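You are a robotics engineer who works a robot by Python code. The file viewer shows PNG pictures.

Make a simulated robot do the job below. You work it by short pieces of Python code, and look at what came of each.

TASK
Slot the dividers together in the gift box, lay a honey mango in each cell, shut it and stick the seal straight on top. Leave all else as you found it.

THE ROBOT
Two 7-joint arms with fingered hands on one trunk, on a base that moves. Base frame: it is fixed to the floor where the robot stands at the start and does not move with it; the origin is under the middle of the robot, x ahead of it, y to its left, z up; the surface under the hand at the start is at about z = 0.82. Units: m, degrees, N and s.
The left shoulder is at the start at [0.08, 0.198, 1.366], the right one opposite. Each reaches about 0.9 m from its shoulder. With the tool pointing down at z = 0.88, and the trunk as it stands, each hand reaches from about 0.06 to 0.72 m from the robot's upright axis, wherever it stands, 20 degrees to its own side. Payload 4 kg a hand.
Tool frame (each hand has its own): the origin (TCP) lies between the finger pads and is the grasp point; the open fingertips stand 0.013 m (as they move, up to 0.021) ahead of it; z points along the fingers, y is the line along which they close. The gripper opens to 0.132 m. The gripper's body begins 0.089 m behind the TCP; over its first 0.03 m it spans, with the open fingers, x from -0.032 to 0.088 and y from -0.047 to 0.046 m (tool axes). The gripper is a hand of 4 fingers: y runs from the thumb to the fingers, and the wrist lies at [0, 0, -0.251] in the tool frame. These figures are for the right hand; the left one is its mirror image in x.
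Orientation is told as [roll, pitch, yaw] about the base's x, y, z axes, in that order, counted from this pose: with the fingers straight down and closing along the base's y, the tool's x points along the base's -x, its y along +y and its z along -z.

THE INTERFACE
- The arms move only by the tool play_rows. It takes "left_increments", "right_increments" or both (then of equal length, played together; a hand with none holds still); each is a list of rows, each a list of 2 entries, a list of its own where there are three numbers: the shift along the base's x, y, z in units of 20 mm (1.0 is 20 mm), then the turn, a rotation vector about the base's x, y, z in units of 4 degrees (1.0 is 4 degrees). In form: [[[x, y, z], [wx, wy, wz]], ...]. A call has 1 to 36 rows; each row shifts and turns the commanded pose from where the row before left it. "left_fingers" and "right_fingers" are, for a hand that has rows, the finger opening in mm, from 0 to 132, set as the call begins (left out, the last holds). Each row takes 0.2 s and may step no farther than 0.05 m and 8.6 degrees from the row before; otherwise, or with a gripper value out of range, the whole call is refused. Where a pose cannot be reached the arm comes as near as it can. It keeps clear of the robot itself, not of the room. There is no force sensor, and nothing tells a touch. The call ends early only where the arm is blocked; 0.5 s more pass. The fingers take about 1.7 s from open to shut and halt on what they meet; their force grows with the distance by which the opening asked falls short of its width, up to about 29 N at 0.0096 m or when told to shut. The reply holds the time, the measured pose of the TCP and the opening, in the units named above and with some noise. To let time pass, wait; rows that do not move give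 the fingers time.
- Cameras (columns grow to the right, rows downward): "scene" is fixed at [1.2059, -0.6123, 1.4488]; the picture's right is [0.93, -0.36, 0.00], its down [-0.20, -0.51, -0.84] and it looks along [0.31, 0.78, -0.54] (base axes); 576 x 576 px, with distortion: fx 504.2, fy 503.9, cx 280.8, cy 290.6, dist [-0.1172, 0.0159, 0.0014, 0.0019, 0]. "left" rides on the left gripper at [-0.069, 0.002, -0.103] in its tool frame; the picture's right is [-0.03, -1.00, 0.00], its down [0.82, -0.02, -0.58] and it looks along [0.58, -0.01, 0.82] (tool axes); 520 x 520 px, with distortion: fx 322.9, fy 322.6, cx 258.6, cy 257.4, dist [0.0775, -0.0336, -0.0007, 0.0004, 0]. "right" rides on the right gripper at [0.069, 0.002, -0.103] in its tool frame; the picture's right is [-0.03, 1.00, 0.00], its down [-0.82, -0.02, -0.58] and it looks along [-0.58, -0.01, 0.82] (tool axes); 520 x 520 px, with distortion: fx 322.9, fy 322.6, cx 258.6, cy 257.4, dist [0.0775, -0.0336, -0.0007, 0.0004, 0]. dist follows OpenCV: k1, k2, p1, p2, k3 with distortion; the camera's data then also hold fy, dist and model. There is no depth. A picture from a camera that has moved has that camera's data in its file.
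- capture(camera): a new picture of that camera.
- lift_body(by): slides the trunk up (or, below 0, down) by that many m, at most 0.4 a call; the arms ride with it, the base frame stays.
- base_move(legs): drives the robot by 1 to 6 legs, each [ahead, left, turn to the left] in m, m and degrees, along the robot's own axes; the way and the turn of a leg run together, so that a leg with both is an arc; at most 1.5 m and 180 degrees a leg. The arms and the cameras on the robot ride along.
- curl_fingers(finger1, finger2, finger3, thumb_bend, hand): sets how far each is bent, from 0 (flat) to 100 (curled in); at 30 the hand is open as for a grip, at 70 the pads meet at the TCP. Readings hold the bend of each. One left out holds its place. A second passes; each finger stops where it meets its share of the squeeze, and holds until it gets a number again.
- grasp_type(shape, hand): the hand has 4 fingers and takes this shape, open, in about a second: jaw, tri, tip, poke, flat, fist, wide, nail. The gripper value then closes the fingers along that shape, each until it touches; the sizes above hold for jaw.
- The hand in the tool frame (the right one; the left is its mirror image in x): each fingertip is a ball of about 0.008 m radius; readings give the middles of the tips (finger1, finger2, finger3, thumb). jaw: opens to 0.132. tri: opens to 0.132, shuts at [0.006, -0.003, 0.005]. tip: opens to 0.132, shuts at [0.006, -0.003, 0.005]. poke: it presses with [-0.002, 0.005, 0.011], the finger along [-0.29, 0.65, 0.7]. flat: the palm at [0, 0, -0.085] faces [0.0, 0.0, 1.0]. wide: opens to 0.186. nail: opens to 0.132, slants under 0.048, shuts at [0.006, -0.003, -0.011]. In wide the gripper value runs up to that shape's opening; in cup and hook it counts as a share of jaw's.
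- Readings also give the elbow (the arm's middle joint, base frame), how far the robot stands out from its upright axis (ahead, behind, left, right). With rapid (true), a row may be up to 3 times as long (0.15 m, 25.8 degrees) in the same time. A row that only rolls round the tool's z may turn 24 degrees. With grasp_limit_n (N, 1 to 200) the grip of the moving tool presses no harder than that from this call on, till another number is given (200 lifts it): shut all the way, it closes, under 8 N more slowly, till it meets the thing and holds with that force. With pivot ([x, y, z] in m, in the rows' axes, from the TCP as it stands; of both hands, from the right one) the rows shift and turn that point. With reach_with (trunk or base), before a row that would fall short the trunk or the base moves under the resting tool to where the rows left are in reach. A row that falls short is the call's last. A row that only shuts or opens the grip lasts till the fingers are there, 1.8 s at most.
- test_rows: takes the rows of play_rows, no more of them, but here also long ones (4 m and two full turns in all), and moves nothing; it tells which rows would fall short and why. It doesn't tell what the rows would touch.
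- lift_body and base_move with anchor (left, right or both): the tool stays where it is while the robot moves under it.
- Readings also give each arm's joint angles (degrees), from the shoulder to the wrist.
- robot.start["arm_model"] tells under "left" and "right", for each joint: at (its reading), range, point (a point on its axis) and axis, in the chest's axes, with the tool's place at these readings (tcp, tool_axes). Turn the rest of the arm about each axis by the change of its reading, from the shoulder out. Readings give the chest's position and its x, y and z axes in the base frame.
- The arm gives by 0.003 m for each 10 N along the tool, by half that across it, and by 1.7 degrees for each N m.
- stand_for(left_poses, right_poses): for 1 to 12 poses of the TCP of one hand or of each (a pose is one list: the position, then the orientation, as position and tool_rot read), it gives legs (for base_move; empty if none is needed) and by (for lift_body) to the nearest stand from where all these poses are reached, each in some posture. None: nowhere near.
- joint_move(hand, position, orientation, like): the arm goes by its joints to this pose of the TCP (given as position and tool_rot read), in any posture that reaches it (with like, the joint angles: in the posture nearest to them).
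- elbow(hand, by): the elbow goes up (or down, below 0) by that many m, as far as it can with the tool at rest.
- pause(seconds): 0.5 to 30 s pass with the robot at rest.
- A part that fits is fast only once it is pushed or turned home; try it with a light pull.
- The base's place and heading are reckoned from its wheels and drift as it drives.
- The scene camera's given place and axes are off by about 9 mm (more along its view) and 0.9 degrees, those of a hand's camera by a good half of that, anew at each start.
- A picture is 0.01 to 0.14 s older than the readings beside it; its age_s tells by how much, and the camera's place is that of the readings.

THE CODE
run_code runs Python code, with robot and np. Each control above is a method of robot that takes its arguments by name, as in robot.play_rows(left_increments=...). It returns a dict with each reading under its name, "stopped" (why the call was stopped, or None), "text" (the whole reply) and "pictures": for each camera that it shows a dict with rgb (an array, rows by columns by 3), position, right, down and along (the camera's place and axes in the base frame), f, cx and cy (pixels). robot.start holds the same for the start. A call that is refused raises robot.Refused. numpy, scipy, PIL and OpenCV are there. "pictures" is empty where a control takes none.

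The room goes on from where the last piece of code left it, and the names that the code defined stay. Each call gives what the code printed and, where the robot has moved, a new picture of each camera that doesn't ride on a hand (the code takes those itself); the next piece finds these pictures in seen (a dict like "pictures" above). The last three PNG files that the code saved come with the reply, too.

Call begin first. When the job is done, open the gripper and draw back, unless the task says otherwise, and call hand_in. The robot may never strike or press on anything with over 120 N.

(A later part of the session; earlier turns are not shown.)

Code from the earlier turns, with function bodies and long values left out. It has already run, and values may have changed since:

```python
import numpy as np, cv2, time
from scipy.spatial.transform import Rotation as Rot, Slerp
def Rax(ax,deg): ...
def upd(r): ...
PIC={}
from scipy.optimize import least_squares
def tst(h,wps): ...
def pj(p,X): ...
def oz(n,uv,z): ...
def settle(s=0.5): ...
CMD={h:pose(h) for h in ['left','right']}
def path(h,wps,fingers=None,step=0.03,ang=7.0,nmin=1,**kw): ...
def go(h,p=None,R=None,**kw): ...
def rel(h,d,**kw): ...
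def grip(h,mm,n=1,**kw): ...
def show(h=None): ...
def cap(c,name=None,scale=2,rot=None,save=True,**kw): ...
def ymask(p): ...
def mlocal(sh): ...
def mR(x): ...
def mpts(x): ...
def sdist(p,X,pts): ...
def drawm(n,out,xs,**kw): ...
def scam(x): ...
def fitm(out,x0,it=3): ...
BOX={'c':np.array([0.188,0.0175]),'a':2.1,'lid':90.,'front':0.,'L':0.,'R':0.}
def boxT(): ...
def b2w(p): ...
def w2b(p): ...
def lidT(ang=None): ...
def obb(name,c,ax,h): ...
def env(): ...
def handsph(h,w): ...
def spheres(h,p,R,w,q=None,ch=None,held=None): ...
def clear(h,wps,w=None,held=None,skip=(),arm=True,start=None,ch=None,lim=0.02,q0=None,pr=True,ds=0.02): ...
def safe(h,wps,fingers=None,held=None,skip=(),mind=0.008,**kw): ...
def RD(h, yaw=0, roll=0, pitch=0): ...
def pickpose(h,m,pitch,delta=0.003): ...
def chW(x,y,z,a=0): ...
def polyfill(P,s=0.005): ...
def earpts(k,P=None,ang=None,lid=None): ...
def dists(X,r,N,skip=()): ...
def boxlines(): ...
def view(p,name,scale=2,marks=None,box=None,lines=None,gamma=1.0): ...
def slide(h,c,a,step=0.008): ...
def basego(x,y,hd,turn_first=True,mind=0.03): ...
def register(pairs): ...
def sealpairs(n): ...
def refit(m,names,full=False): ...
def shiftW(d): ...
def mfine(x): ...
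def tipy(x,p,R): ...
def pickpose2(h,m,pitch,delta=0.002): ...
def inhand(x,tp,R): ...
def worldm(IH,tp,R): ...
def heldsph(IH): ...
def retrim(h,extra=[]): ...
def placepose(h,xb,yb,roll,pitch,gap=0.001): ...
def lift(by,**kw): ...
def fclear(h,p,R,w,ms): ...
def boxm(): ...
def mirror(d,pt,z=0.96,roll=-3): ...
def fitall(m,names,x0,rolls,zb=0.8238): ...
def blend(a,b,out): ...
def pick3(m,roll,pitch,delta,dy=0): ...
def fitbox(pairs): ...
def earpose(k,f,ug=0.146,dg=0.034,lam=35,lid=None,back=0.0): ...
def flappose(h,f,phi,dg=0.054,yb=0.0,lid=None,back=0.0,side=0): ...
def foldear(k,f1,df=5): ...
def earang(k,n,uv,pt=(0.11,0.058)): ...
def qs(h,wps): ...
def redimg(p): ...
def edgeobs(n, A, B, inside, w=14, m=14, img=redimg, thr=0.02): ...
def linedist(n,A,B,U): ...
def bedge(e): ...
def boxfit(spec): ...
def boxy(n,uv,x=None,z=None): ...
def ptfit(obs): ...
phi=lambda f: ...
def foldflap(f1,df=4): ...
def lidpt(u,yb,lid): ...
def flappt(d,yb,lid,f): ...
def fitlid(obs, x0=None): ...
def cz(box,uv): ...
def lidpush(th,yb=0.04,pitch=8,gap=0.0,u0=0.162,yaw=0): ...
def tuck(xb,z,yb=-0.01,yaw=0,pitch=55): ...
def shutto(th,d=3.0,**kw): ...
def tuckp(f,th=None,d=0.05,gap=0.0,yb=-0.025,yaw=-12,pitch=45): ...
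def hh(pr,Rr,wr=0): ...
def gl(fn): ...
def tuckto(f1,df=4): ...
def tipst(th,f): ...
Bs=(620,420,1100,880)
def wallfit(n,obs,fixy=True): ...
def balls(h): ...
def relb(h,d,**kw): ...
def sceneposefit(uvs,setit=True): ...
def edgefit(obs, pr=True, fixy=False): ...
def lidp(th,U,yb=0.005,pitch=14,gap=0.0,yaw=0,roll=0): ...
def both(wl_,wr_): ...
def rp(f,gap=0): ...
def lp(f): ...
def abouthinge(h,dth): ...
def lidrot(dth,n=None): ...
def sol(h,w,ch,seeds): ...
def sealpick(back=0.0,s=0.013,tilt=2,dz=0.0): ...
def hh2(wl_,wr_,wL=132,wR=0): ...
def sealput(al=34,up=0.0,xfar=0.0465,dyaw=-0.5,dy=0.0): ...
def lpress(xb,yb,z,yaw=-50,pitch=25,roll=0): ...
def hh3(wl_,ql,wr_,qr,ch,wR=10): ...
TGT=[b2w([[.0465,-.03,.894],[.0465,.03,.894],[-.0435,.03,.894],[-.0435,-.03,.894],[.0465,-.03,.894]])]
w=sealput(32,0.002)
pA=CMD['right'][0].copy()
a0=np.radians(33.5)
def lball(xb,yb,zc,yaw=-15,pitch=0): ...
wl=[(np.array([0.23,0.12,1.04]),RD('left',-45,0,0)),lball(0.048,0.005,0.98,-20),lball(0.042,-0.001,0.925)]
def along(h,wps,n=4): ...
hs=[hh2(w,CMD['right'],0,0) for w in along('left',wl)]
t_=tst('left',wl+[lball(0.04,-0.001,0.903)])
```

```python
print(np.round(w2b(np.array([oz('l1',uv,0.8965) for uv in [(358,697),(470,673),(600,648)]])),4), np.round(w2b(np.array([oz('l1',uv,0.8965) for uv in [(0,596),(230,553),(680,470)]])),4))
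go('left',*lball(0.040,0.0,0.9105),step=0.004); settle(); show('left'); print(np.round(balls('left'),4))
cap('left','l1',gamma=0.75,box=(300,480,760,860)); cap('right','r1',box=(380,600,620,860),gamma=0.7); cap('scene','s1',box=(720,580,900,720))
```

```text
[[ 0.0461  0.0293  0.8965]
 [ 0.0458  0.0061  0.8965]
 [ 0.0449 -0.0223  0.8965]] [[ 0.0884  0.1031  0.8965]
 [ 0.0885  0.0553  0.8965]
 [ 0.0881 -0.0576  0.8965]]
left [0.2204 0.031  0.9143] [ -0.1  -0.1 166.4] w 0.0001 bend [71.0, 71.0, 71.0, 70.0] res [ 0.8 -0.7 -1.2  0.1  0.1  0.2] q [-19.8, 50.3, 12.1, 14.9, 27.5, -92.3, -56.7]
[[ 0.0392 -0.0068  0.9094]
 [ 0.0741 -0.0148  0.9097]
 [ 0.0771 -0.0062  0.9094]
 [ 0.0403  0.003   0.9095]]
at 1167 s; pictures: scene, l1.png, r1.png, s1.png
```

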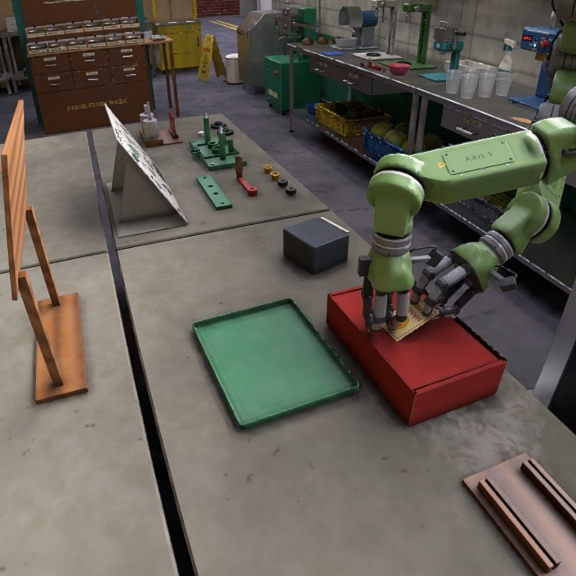

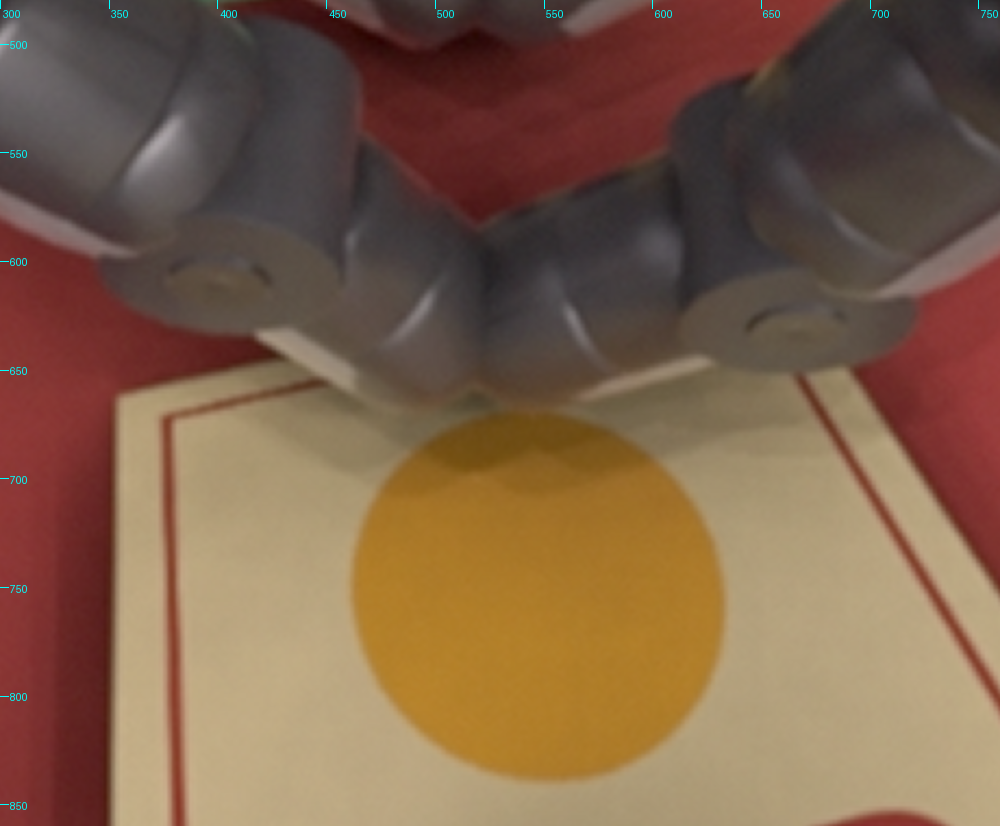

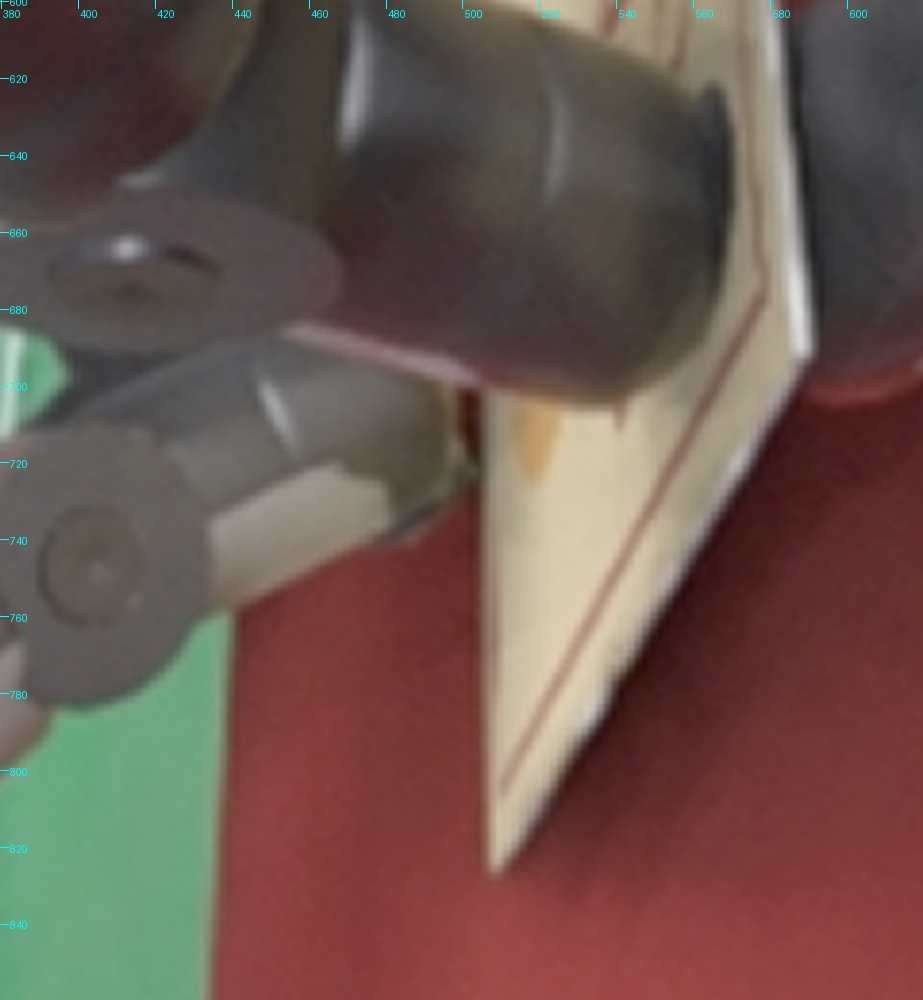

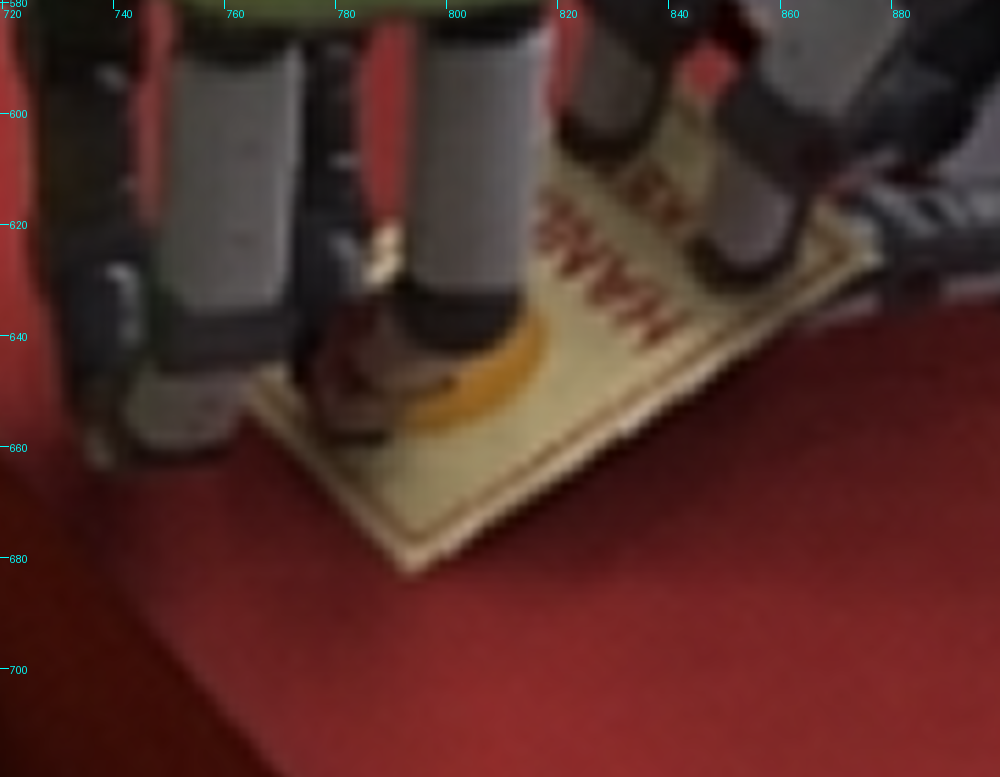

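```python
def sealpts(v):
    R=Rax([0,0,1],v[2]); a_=np.radians(v[3]); d=np.array([-np.cos(a_),0,np.sin(a_)])*0.09
    P=np.array([[0,.03,0],[0,-.03,0],[0,-.03,0]+d,[0,.03,0]+d]); return b2w(P@R.T+[v[0],v[1],v[4]])
def ff(v):
    P=sealpts(v); r=list(pj(PIC['l1'],P[0])[0]-(354.5,662))+list(linedist('l1',P[0],P[3],[(351,855)]))+list(linedist('l1',P[1],P[2],[(692,651),(759,755)]))+list(linedist('l1',P[0],P[1],[(425,645)]))
    return np.r_[r,(v[3]-22)/1.0]
s=least_squares(ff,[0.046,0,0,22,0.8965],x_scale=[.001,.001,1,1,.001]); print(np.round(s.x,4),np.round(s.fun,1))
def fg(v):
    P=sealpts(v); return np.r_[pj(PIC['r1'],P[0])[0]-(509,827),pj(PIC['r1'],P[3])[0]-(590,692),pj(PIC['r1'],P[2])[0]-(560.5,398)]
s=least_squares(fg,[0.046,0,0,22,0.8965],x_scale=[.001,.001,1,1,.001]); print(np.round(s.x,4),np.round(s.fun,1))
view(PIC['l1'],'l1',lines=boxlines()[1:2],gamma=0.8)
```

```text
[ 0.045  -0.001  -0.1306 22.2039  0.8978] [-0.4 -0.7  0.2  0.  -0.  -0.8  0.2]
[ 0.0454 -0.0018  0.1793 23.8651  0.8961] [-0.   0.8 -1.2 -0.5  1.7  0.1]
at 1167 s; pictures: l1.png
```

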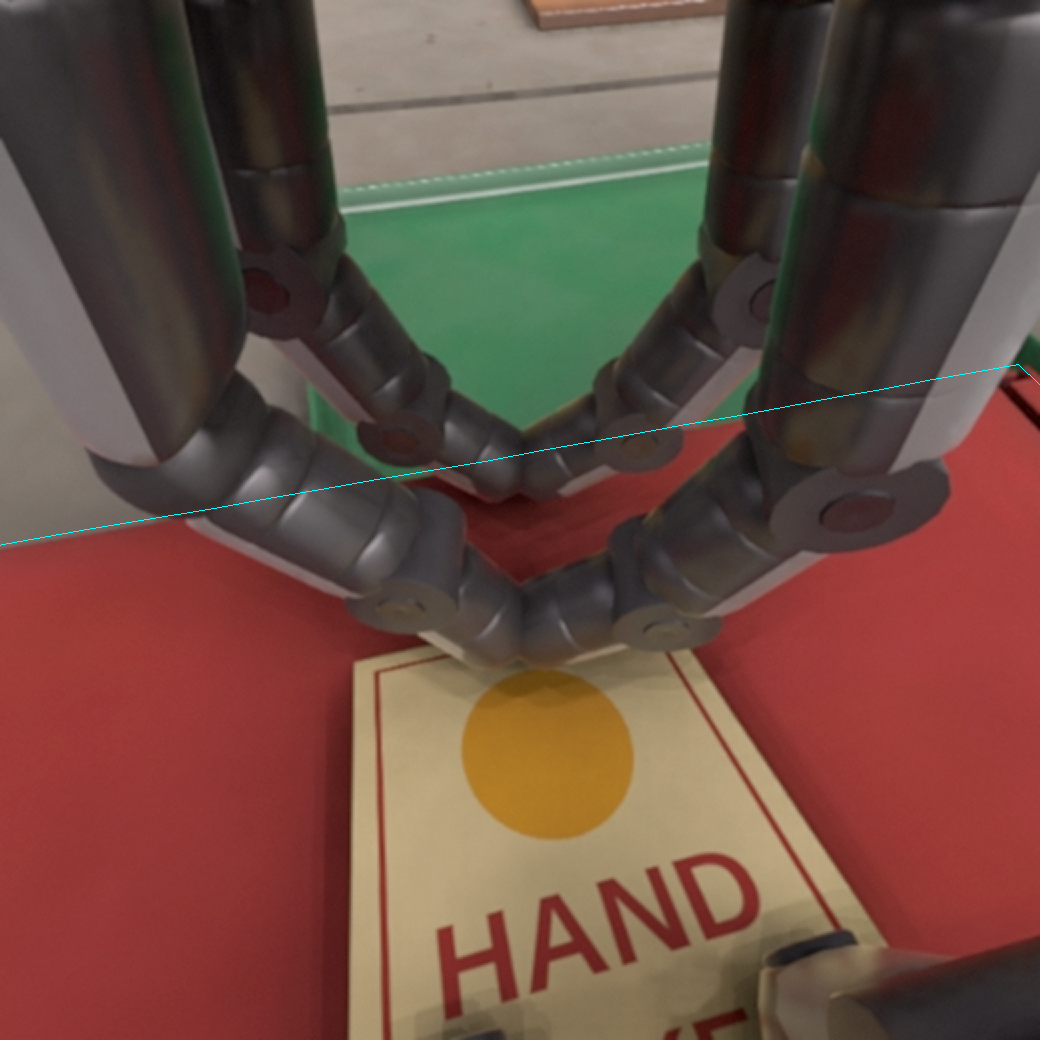

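```python
w=lball(0.038,0.0,0.9125,pitch=5); print(hh2(lball(0.038,0,0.902,pitch=5),CMD['right'],0,10))
go('left',*w,ang=2); go('left',*lball(0.038,0.0,0.9065,pitch=5),step=0.0015)
cap('right','rA',box=(380,600,620,860),gamma=0.7)
grip('right',8); show()
cap('left','l1',gamma=0.75); cap('right','r1',box=(380,380,800,900),gamma=0.7)
```

```text
(-1, 'cam', 'finger')
off aim left [ 0.3 -2.5  3.6 -0.   0.2  0.1]
off aim right [-0.2 -4.2  0.3  0.1  0.3  0.2]
left [0.2173 0.0293 0.9163] [  0.1   4.7 166.3] w 0.0001 bend [71.0, 71.0, 71.0, 70.0] res [ 0.2 -2.5  3.3 -0.   0.3  0.1] q [-20.1, 35.2, 26.8, 21.2, 27.6, -93.7, -55.8]
right [0.135  0.0325 0.9291] [ 57.7   0.1 -89.1] w 0.007 bend [69.0, 69.0, 69.0, 68.0] res [-0.2 -4.2  0.3  0.1  0.3  0.2] q [-38.1, -32.1, 63.0, 48.5, -39.8, -47.4, 79.1]
baseW [-0.4124  0.0279  0.1671] trunk [-0.835, 0.005] t 1171.6
at 1172 s; pictures: scene, rA.png, l1.png, r1.png
```

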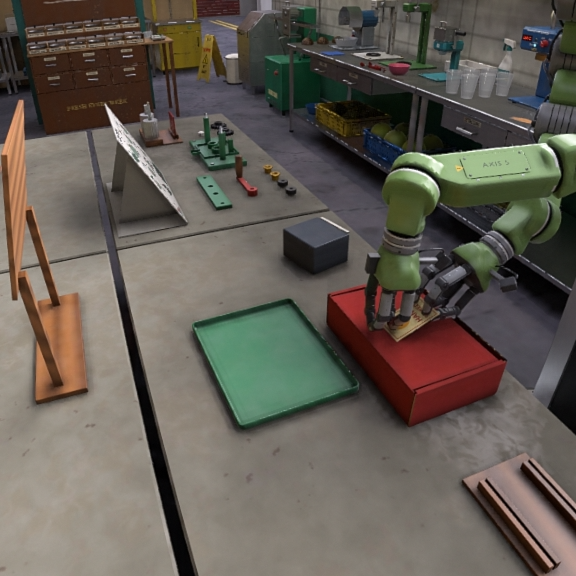

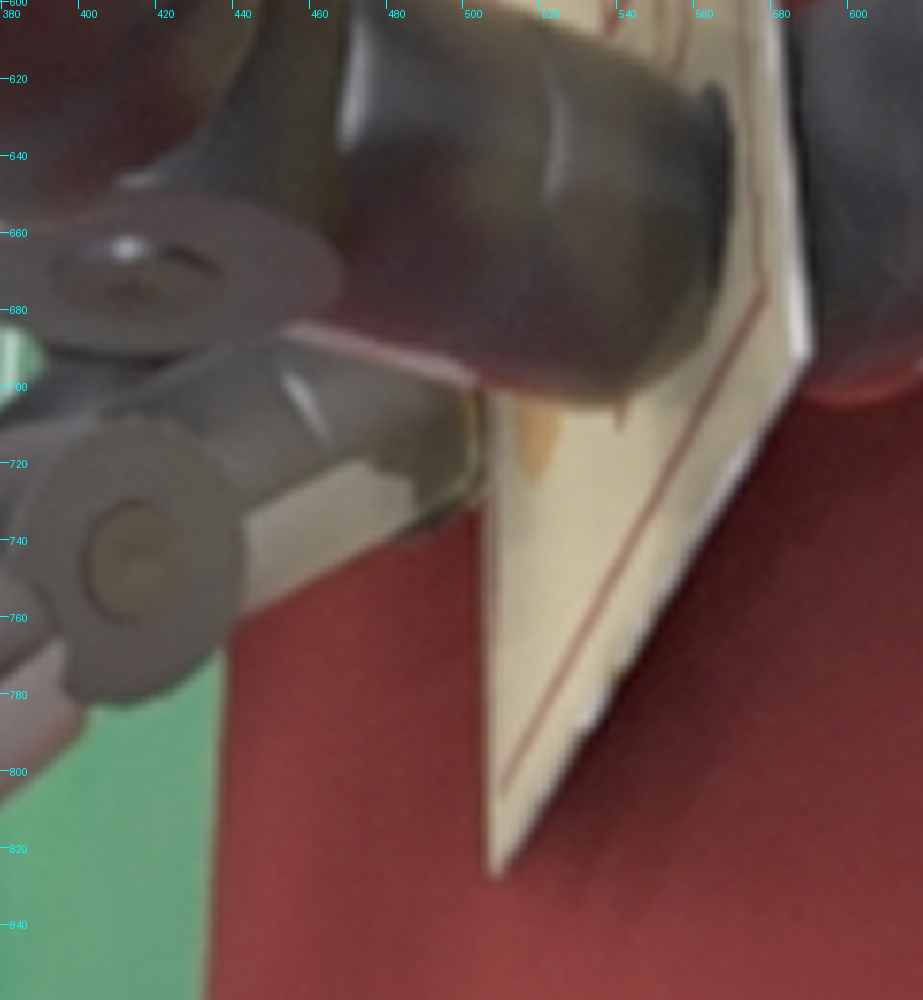

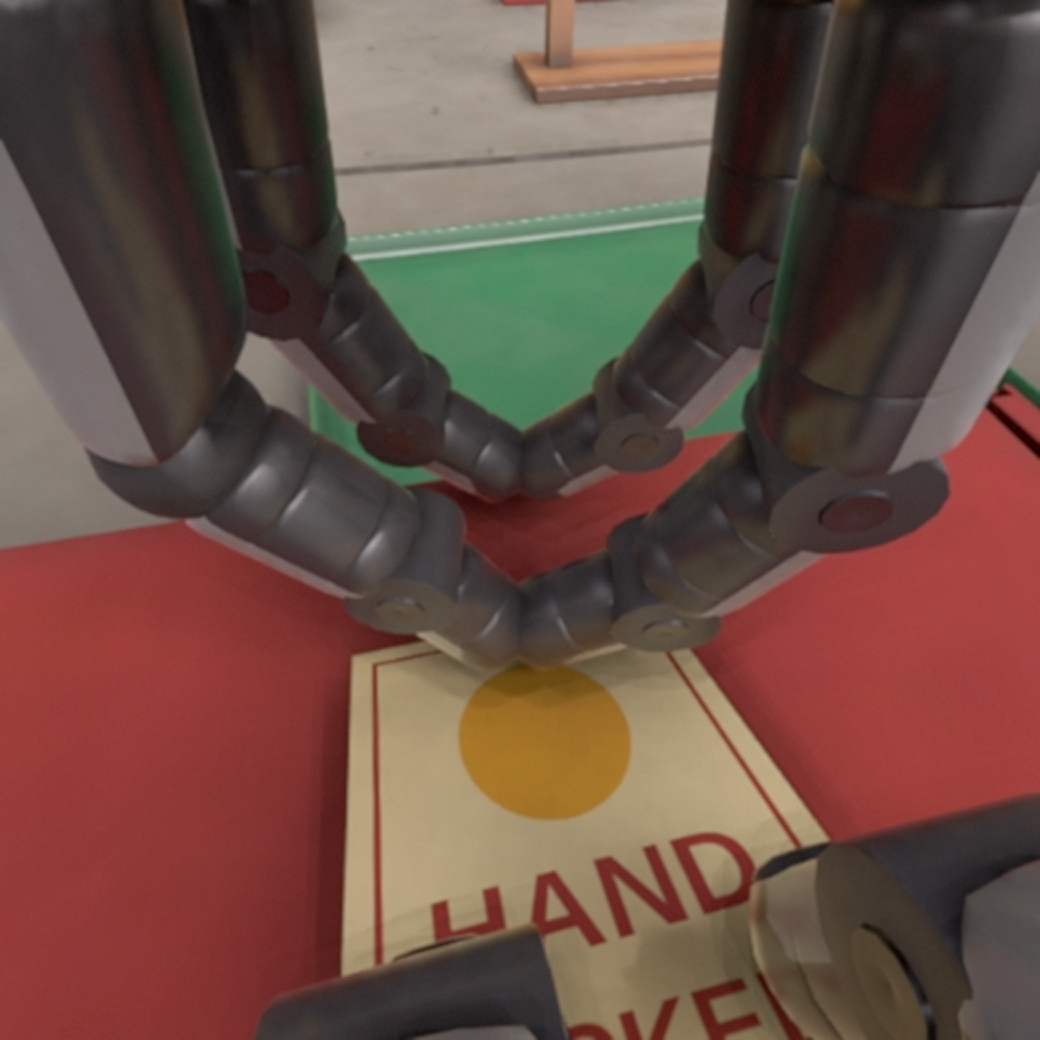

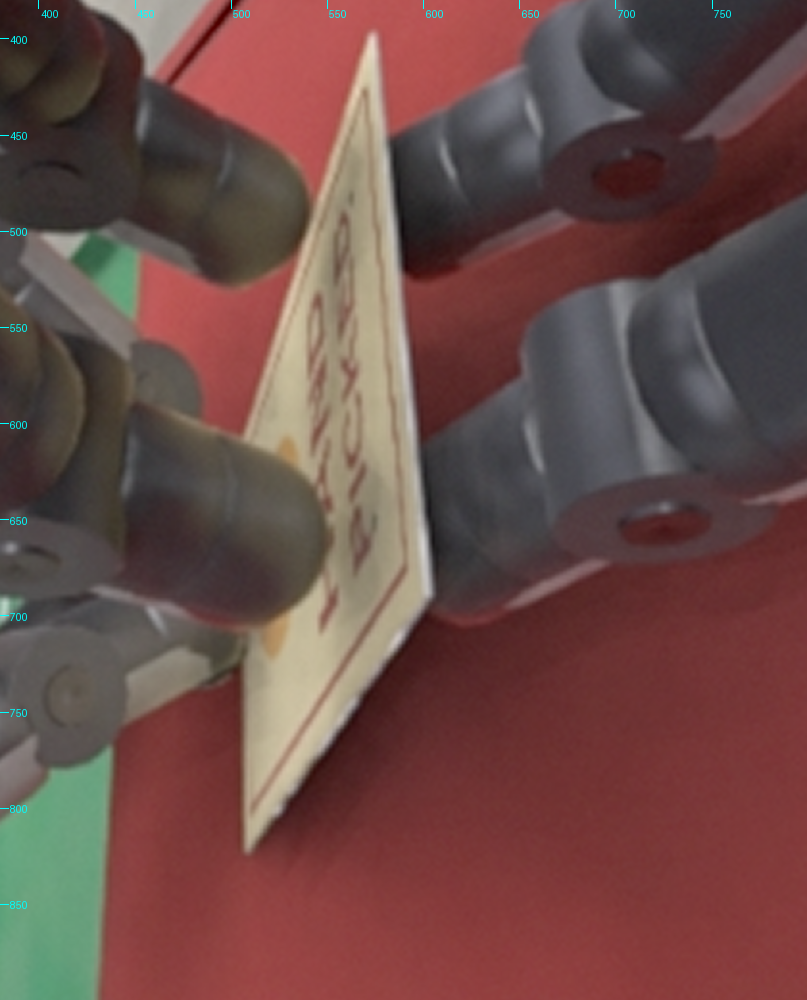

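```python
PIC['lA']=PIC['l1']
relb('right',[-0.009,0,-0.001],step=0.003); show()
cap('left','l1',gamma=0.75); cap('right','r1',box=(380,380,800,900),gamma=0.7)
```

```text
left [0.2176 0.0301 0.9141] [  0.1   4.7 166.3] w 0.0001 bend [71.0, 71.0, 71.0, 70.0] res [ 0.5 -1.7  1.1 -0.   0.3  0.1] q [-20.1, 35.2, 26.8, 21.2, 27.6, -93.6, -55.8]
right [0.1276 0.0337 0.9262] [ 57.7   0.1 -89.1] w 0.0064 bend [69.0, 69.0, 69.0, 68.0] res [ 1.5 -2.8 -1.6  0.1  0.3  0.2] q [-39.1, -33.3, 62.9, 49.5, -40.3, -48.1, 80.5]
baseW [-0.4124  0.0279  0.1671] trunk [-0.835, 0.005] t 1172.8
at 1173 s; pictures: scene, l1.png, r1.png
```

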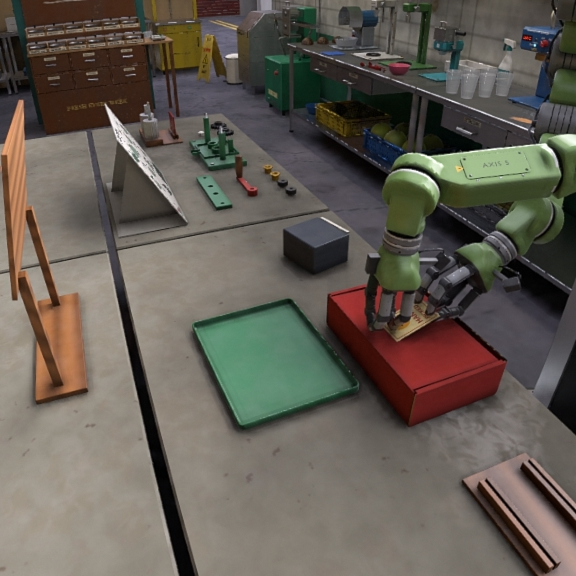

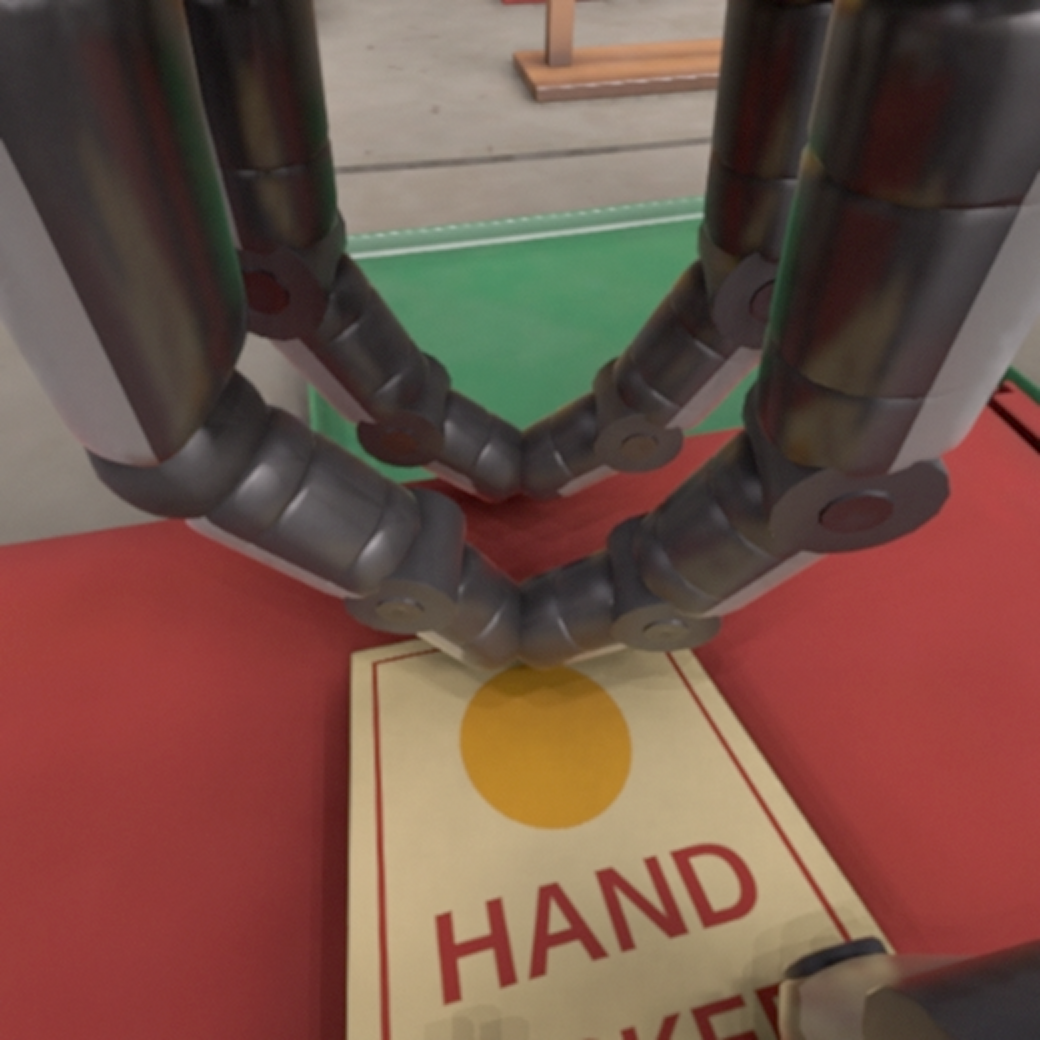

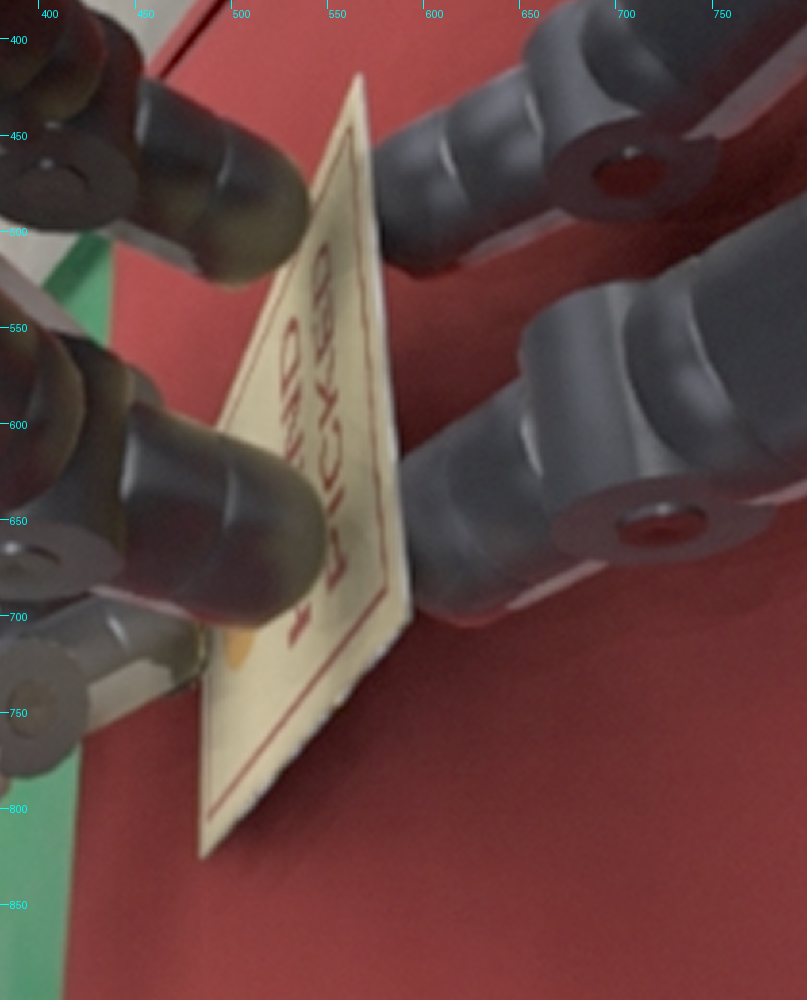

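```python
ex=boxT()[1][:,0]; pl_,Rl_=CMD['left']; pr_,Rr_=CMD['right']
ts=np.linspace(0,1,10)[1:]
both([(pl_+[0,0,-0.0025*t],Rl_) for t in ts],[(pr_-ex*0.018*t,Rr_) for t in ts]); show()
cap('left','l1',gamma=0.75); cap('right','r1',box=(330,380,800,900),gamma=0.7); cap('scene','s1',box=(720,520,980,760))
```

```text
off aim right [ 0.  -4.  -1.1  0.1  0.3  0.2]
left [0.2181 0.0314 0.9113] [  0.    4.7 166.3] w 0.0001 bend [71.0, 71.0, 71.0, 70.0] res [ 1.  -0.4  0.8  0.1  0.3  0.1] q [-20.1, 35.3, 26.1, 21.2, 27.2, -92.8, -56.1]
right [0.1082 0.0322 0.9267] [ 57.7   0.1 -89.1] w 0.008 bend [68.0, 68.0, 68.0, 67.0] res [ 0.  -4.  -1.1  0.1  0.3  0.2] q [-41.1, -36.9, 63.6, 52.4, -40.7, -50.1, 82.8]
baseW [-0.4124  0.0279  0.1671] trunk [-0.835, 0.005] t 1175.1
at 1175 s; pictures: scene, l1.png, r1.png, s1.png
```

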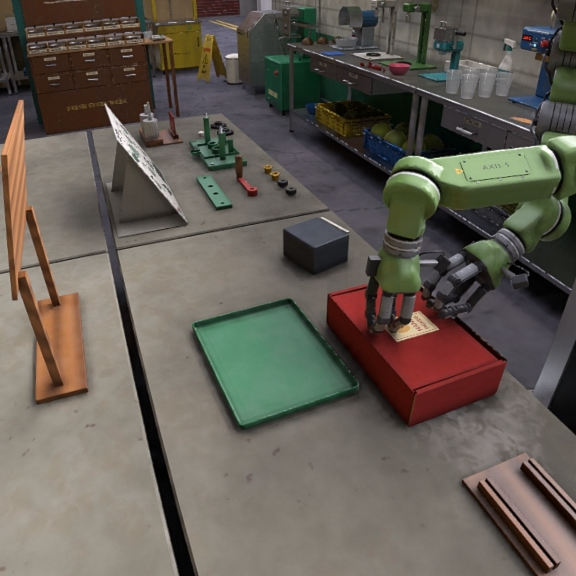

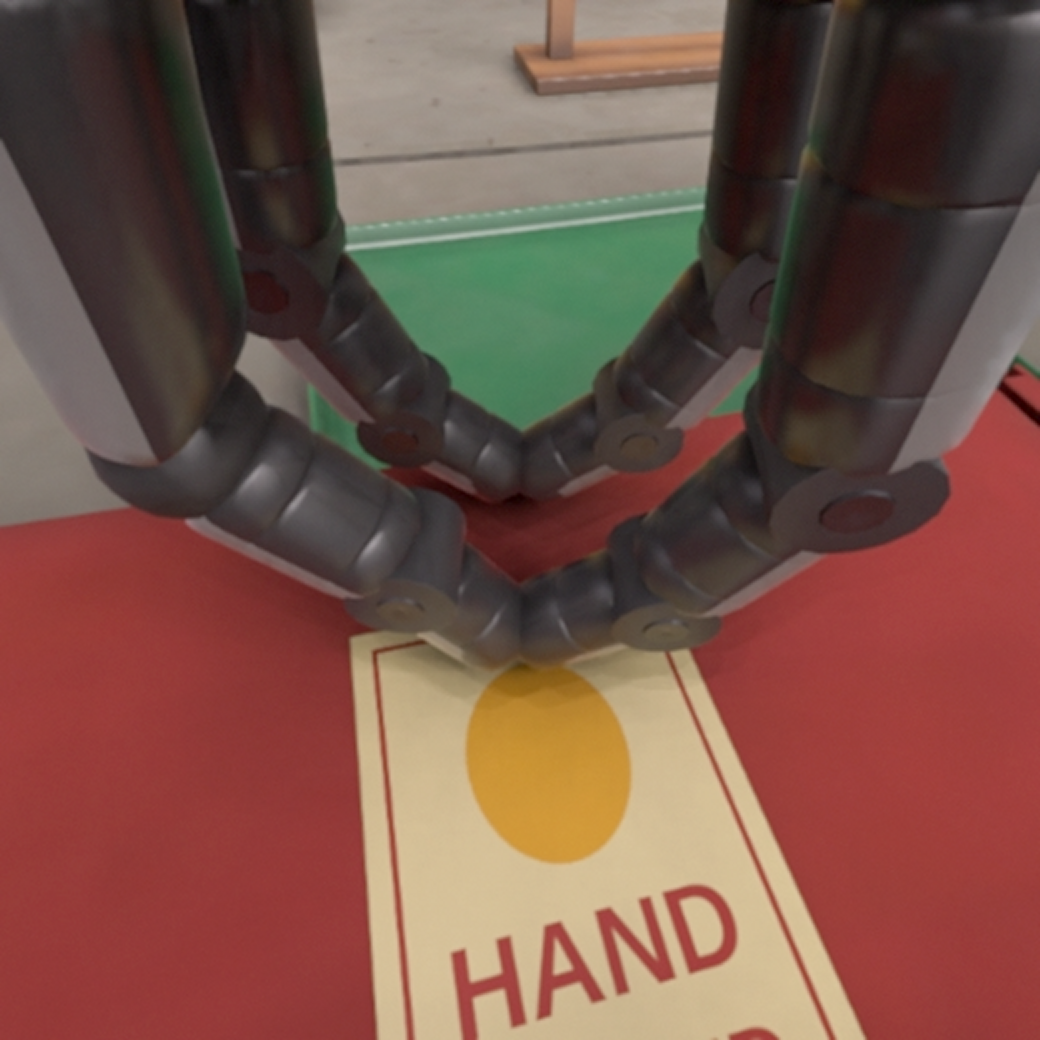

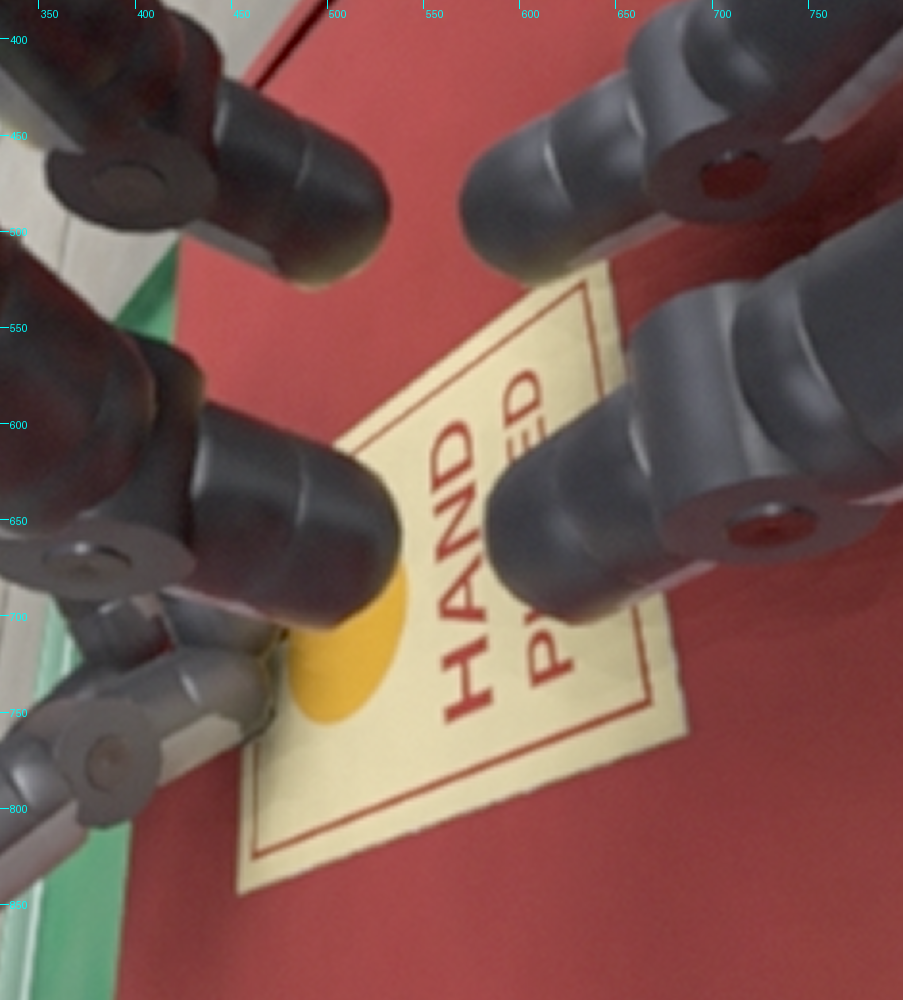

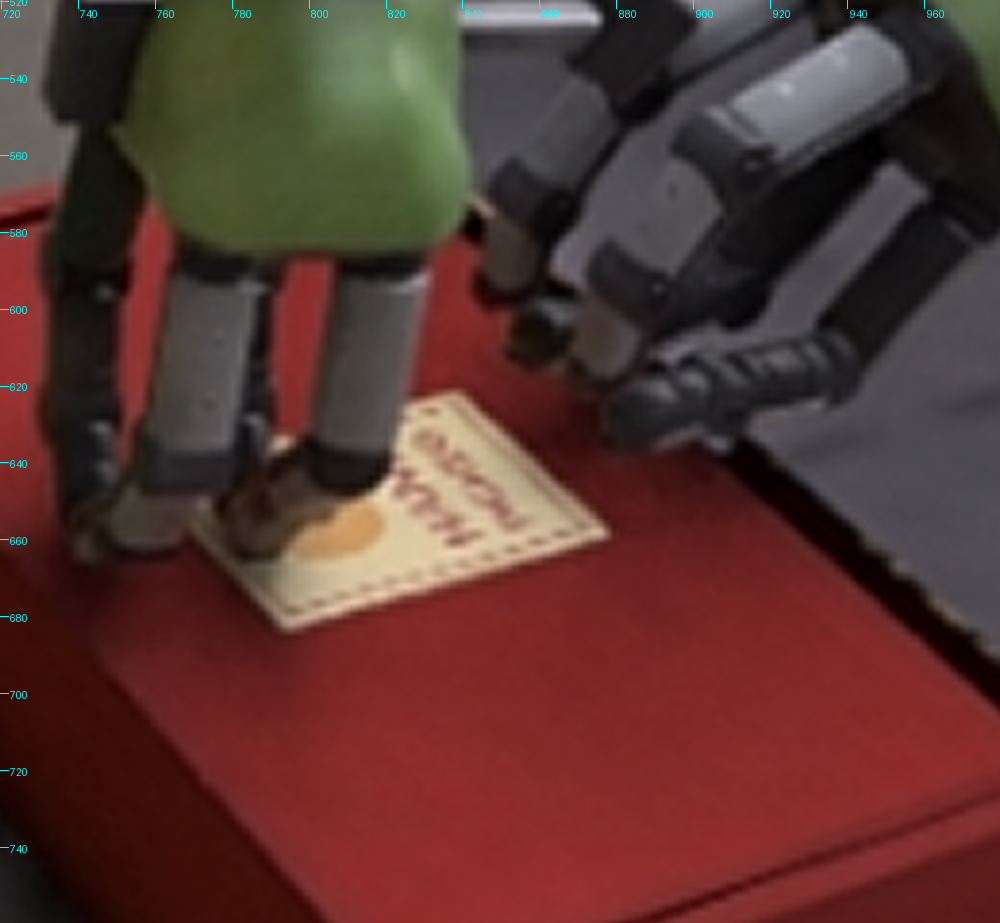

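```python
rel('left',[0,0,-0.003],step=0.0015); settle(1); show('left')
rel('left',[0,0,0.02],step=0.005)
wl=[(CMD['left'][0]+[0.005,0.0,0.05],CMD['left'][1]),(np.array([0.22,0.16,1.05]),RD('left',-45,0,0))]
hs=[hh2(w,CMD['right'],0,8) for w in along('left',wl)]; print(hs); qs('left',wl)
assert min(h_[0] for h_ in hs)>15
safe('left',wl,step=0.02)
wr=[(np.array([0.15,0.02,0.98]),RD('right',-88,-45,0)),(np.array([0.17,-0.08,1.0]),RD('right',-60,-15,0)),(np.array([0.15,-0.19,1.03]),RD('right',0,0,8)),(np.array([0.12,-0.2,1.03]),RD('right',55,0,18))]
o=qs('right',wr); print(np.round(o[2::3])); print([hh2(CMD['left'],w,0,8) for w in along('right',wr,2)]); clear('right',wr); print(tst('right',wr))
cap('left','l1',gamma=0.75)
```

```text
left [0.2187 0.0312 0.911 ] [  0.1   4.6 166.3] w 0.0001 bend [71.0, 71.0, 71.0, 70.0] res [ 1.6 -0.6  3.5 -0.   0.4  0.1] q [-20.1, 36.0, 25.4, 20.8, 27.1, -92.5, -56.3]
[(42, 'cam', 'finger'), (53, 'cam', 'finger'), (63, 'finger', 'finger'), (68, 'finger', 'finger'), (73, 'finger', 'finger'), (87, 'finger', 'finger'), (110, 'finger', 'finger'), (140, 'finger', 'finger')]
q2 [34 33 33 30 28 28] last [  -7   28   49   24   45 -127  -83    0] miss 0.0
left near {} 
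q2 [-37 -37 -34 -33 -24 -10 -10 -10 -10 -15 -17 -17] last [  13  -17   78   46   60 -124 -111    0] miss 0.0
[[ -31.  -34.   79.   46.   -9.  -61.   54.    0.]
 [  -7.  -10.   82.   26.   37. -100.    8.    0.]
 [   3.  -10.   81.   33.   40. -119.  -53.    0.]
 [  13.  -17.   78.   46.   60. -124. -111.    0.]]
[(116, 'finger', 'finger'), (95, 'finger', 'finger'), (123, 'finger', 'finger'), (154, 'finger', 'cam'), (206, 'finger', 'finger'), (255, 'arm', 'arm'), (270, 'arm', 'arm'), (270, 'arm', 'arm')]
right near {'lid': (18, 'finger', 0)} 
every row is in reach
at 1182 s; pictures: scene, l1.png
```

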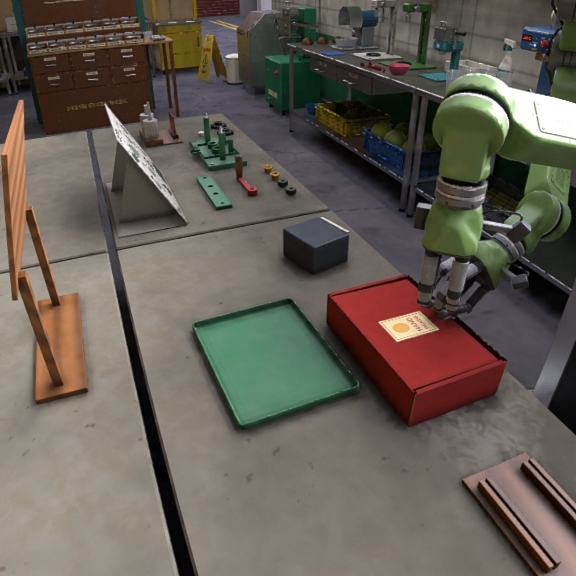

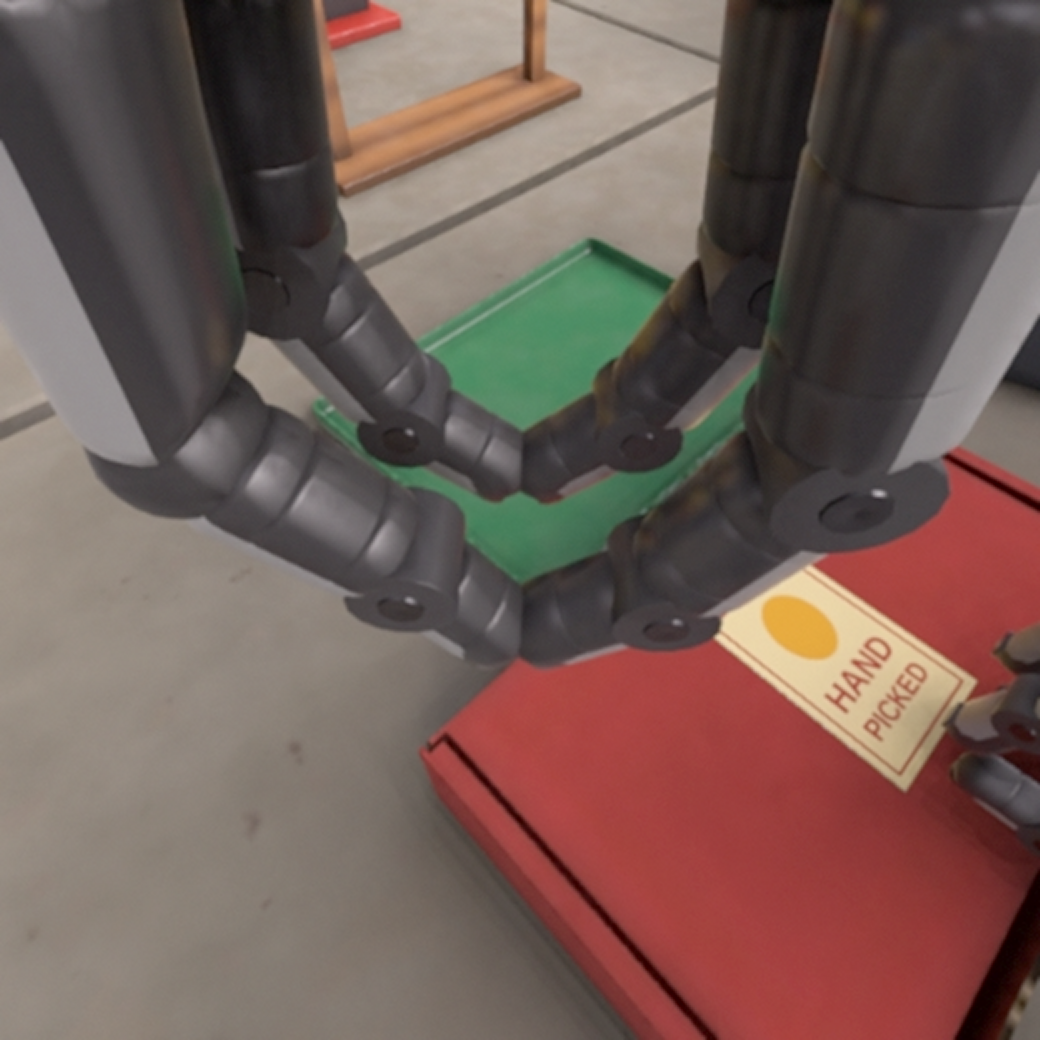

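```python
safe('right',wr[:2],step=0.02); safe('right',wr[2:],fingers=132); settle()
cap('right','rA',gamma=0.8)
def lflat(xb,yb,zc): 
    R=RD('left',BOX['a'],0,-0.0); return b2w([xb,yb,zc])-R[:,2]*0.005,R
wl=[lflat(0.0,0.02,0.98),lflat(0.0,-0.001,0.915)]
qs('left',wl); safe('left',wl,mind=0.005,step=0.02); settle(); show('left')
go('left',*lflat(0.0,-0.001,0.8995),step=0.003); settle(1.5); show('left')
cap('right','r1',gamma=0.8); cap('scene','s1',box=Bs)
```

```text
right near {'lid': (18, 'finger', 0)} 
off aim right [-1.2 -4.6 -0.5  0.   0.1  0.3]
right near {} 
right near {} 
q2 [23 18 15 17 19 21] last [ -21   21   45   20   33 -104  -35    0] miss 0.0
left near {'lid': (11, 'finger', 1)} 
left [0.1632 0.0328 0.9198] [  -0.2    0.  -178.7] w 0.0001 bend [71.0, 71.0, 71.0, 70.0] res [ 1.1 -1.4 -0.2  0.2  0.   0.1] q [-21.7, 20.4, 46.4, 19.4, 32.3, -104.0, -34.7]
off aim left [ 0.4 -0.7  5.3  0.3 -0.3  0.1]
left [0.1627 0.0336 0.9097] [  -0.2    0.4 -178.7] w 0.0001 bend [71.0, 71.0, 71.0, 70.0] res [ 0.5 -0.6  5.2  0.2 -0.4  0.1] q [-21.7, 21.1, 43.9, 19.6, 31.1, -101.4, -35.9]
at 1195 s; pictures: scene, rA.png, r1.png, s1.png
```

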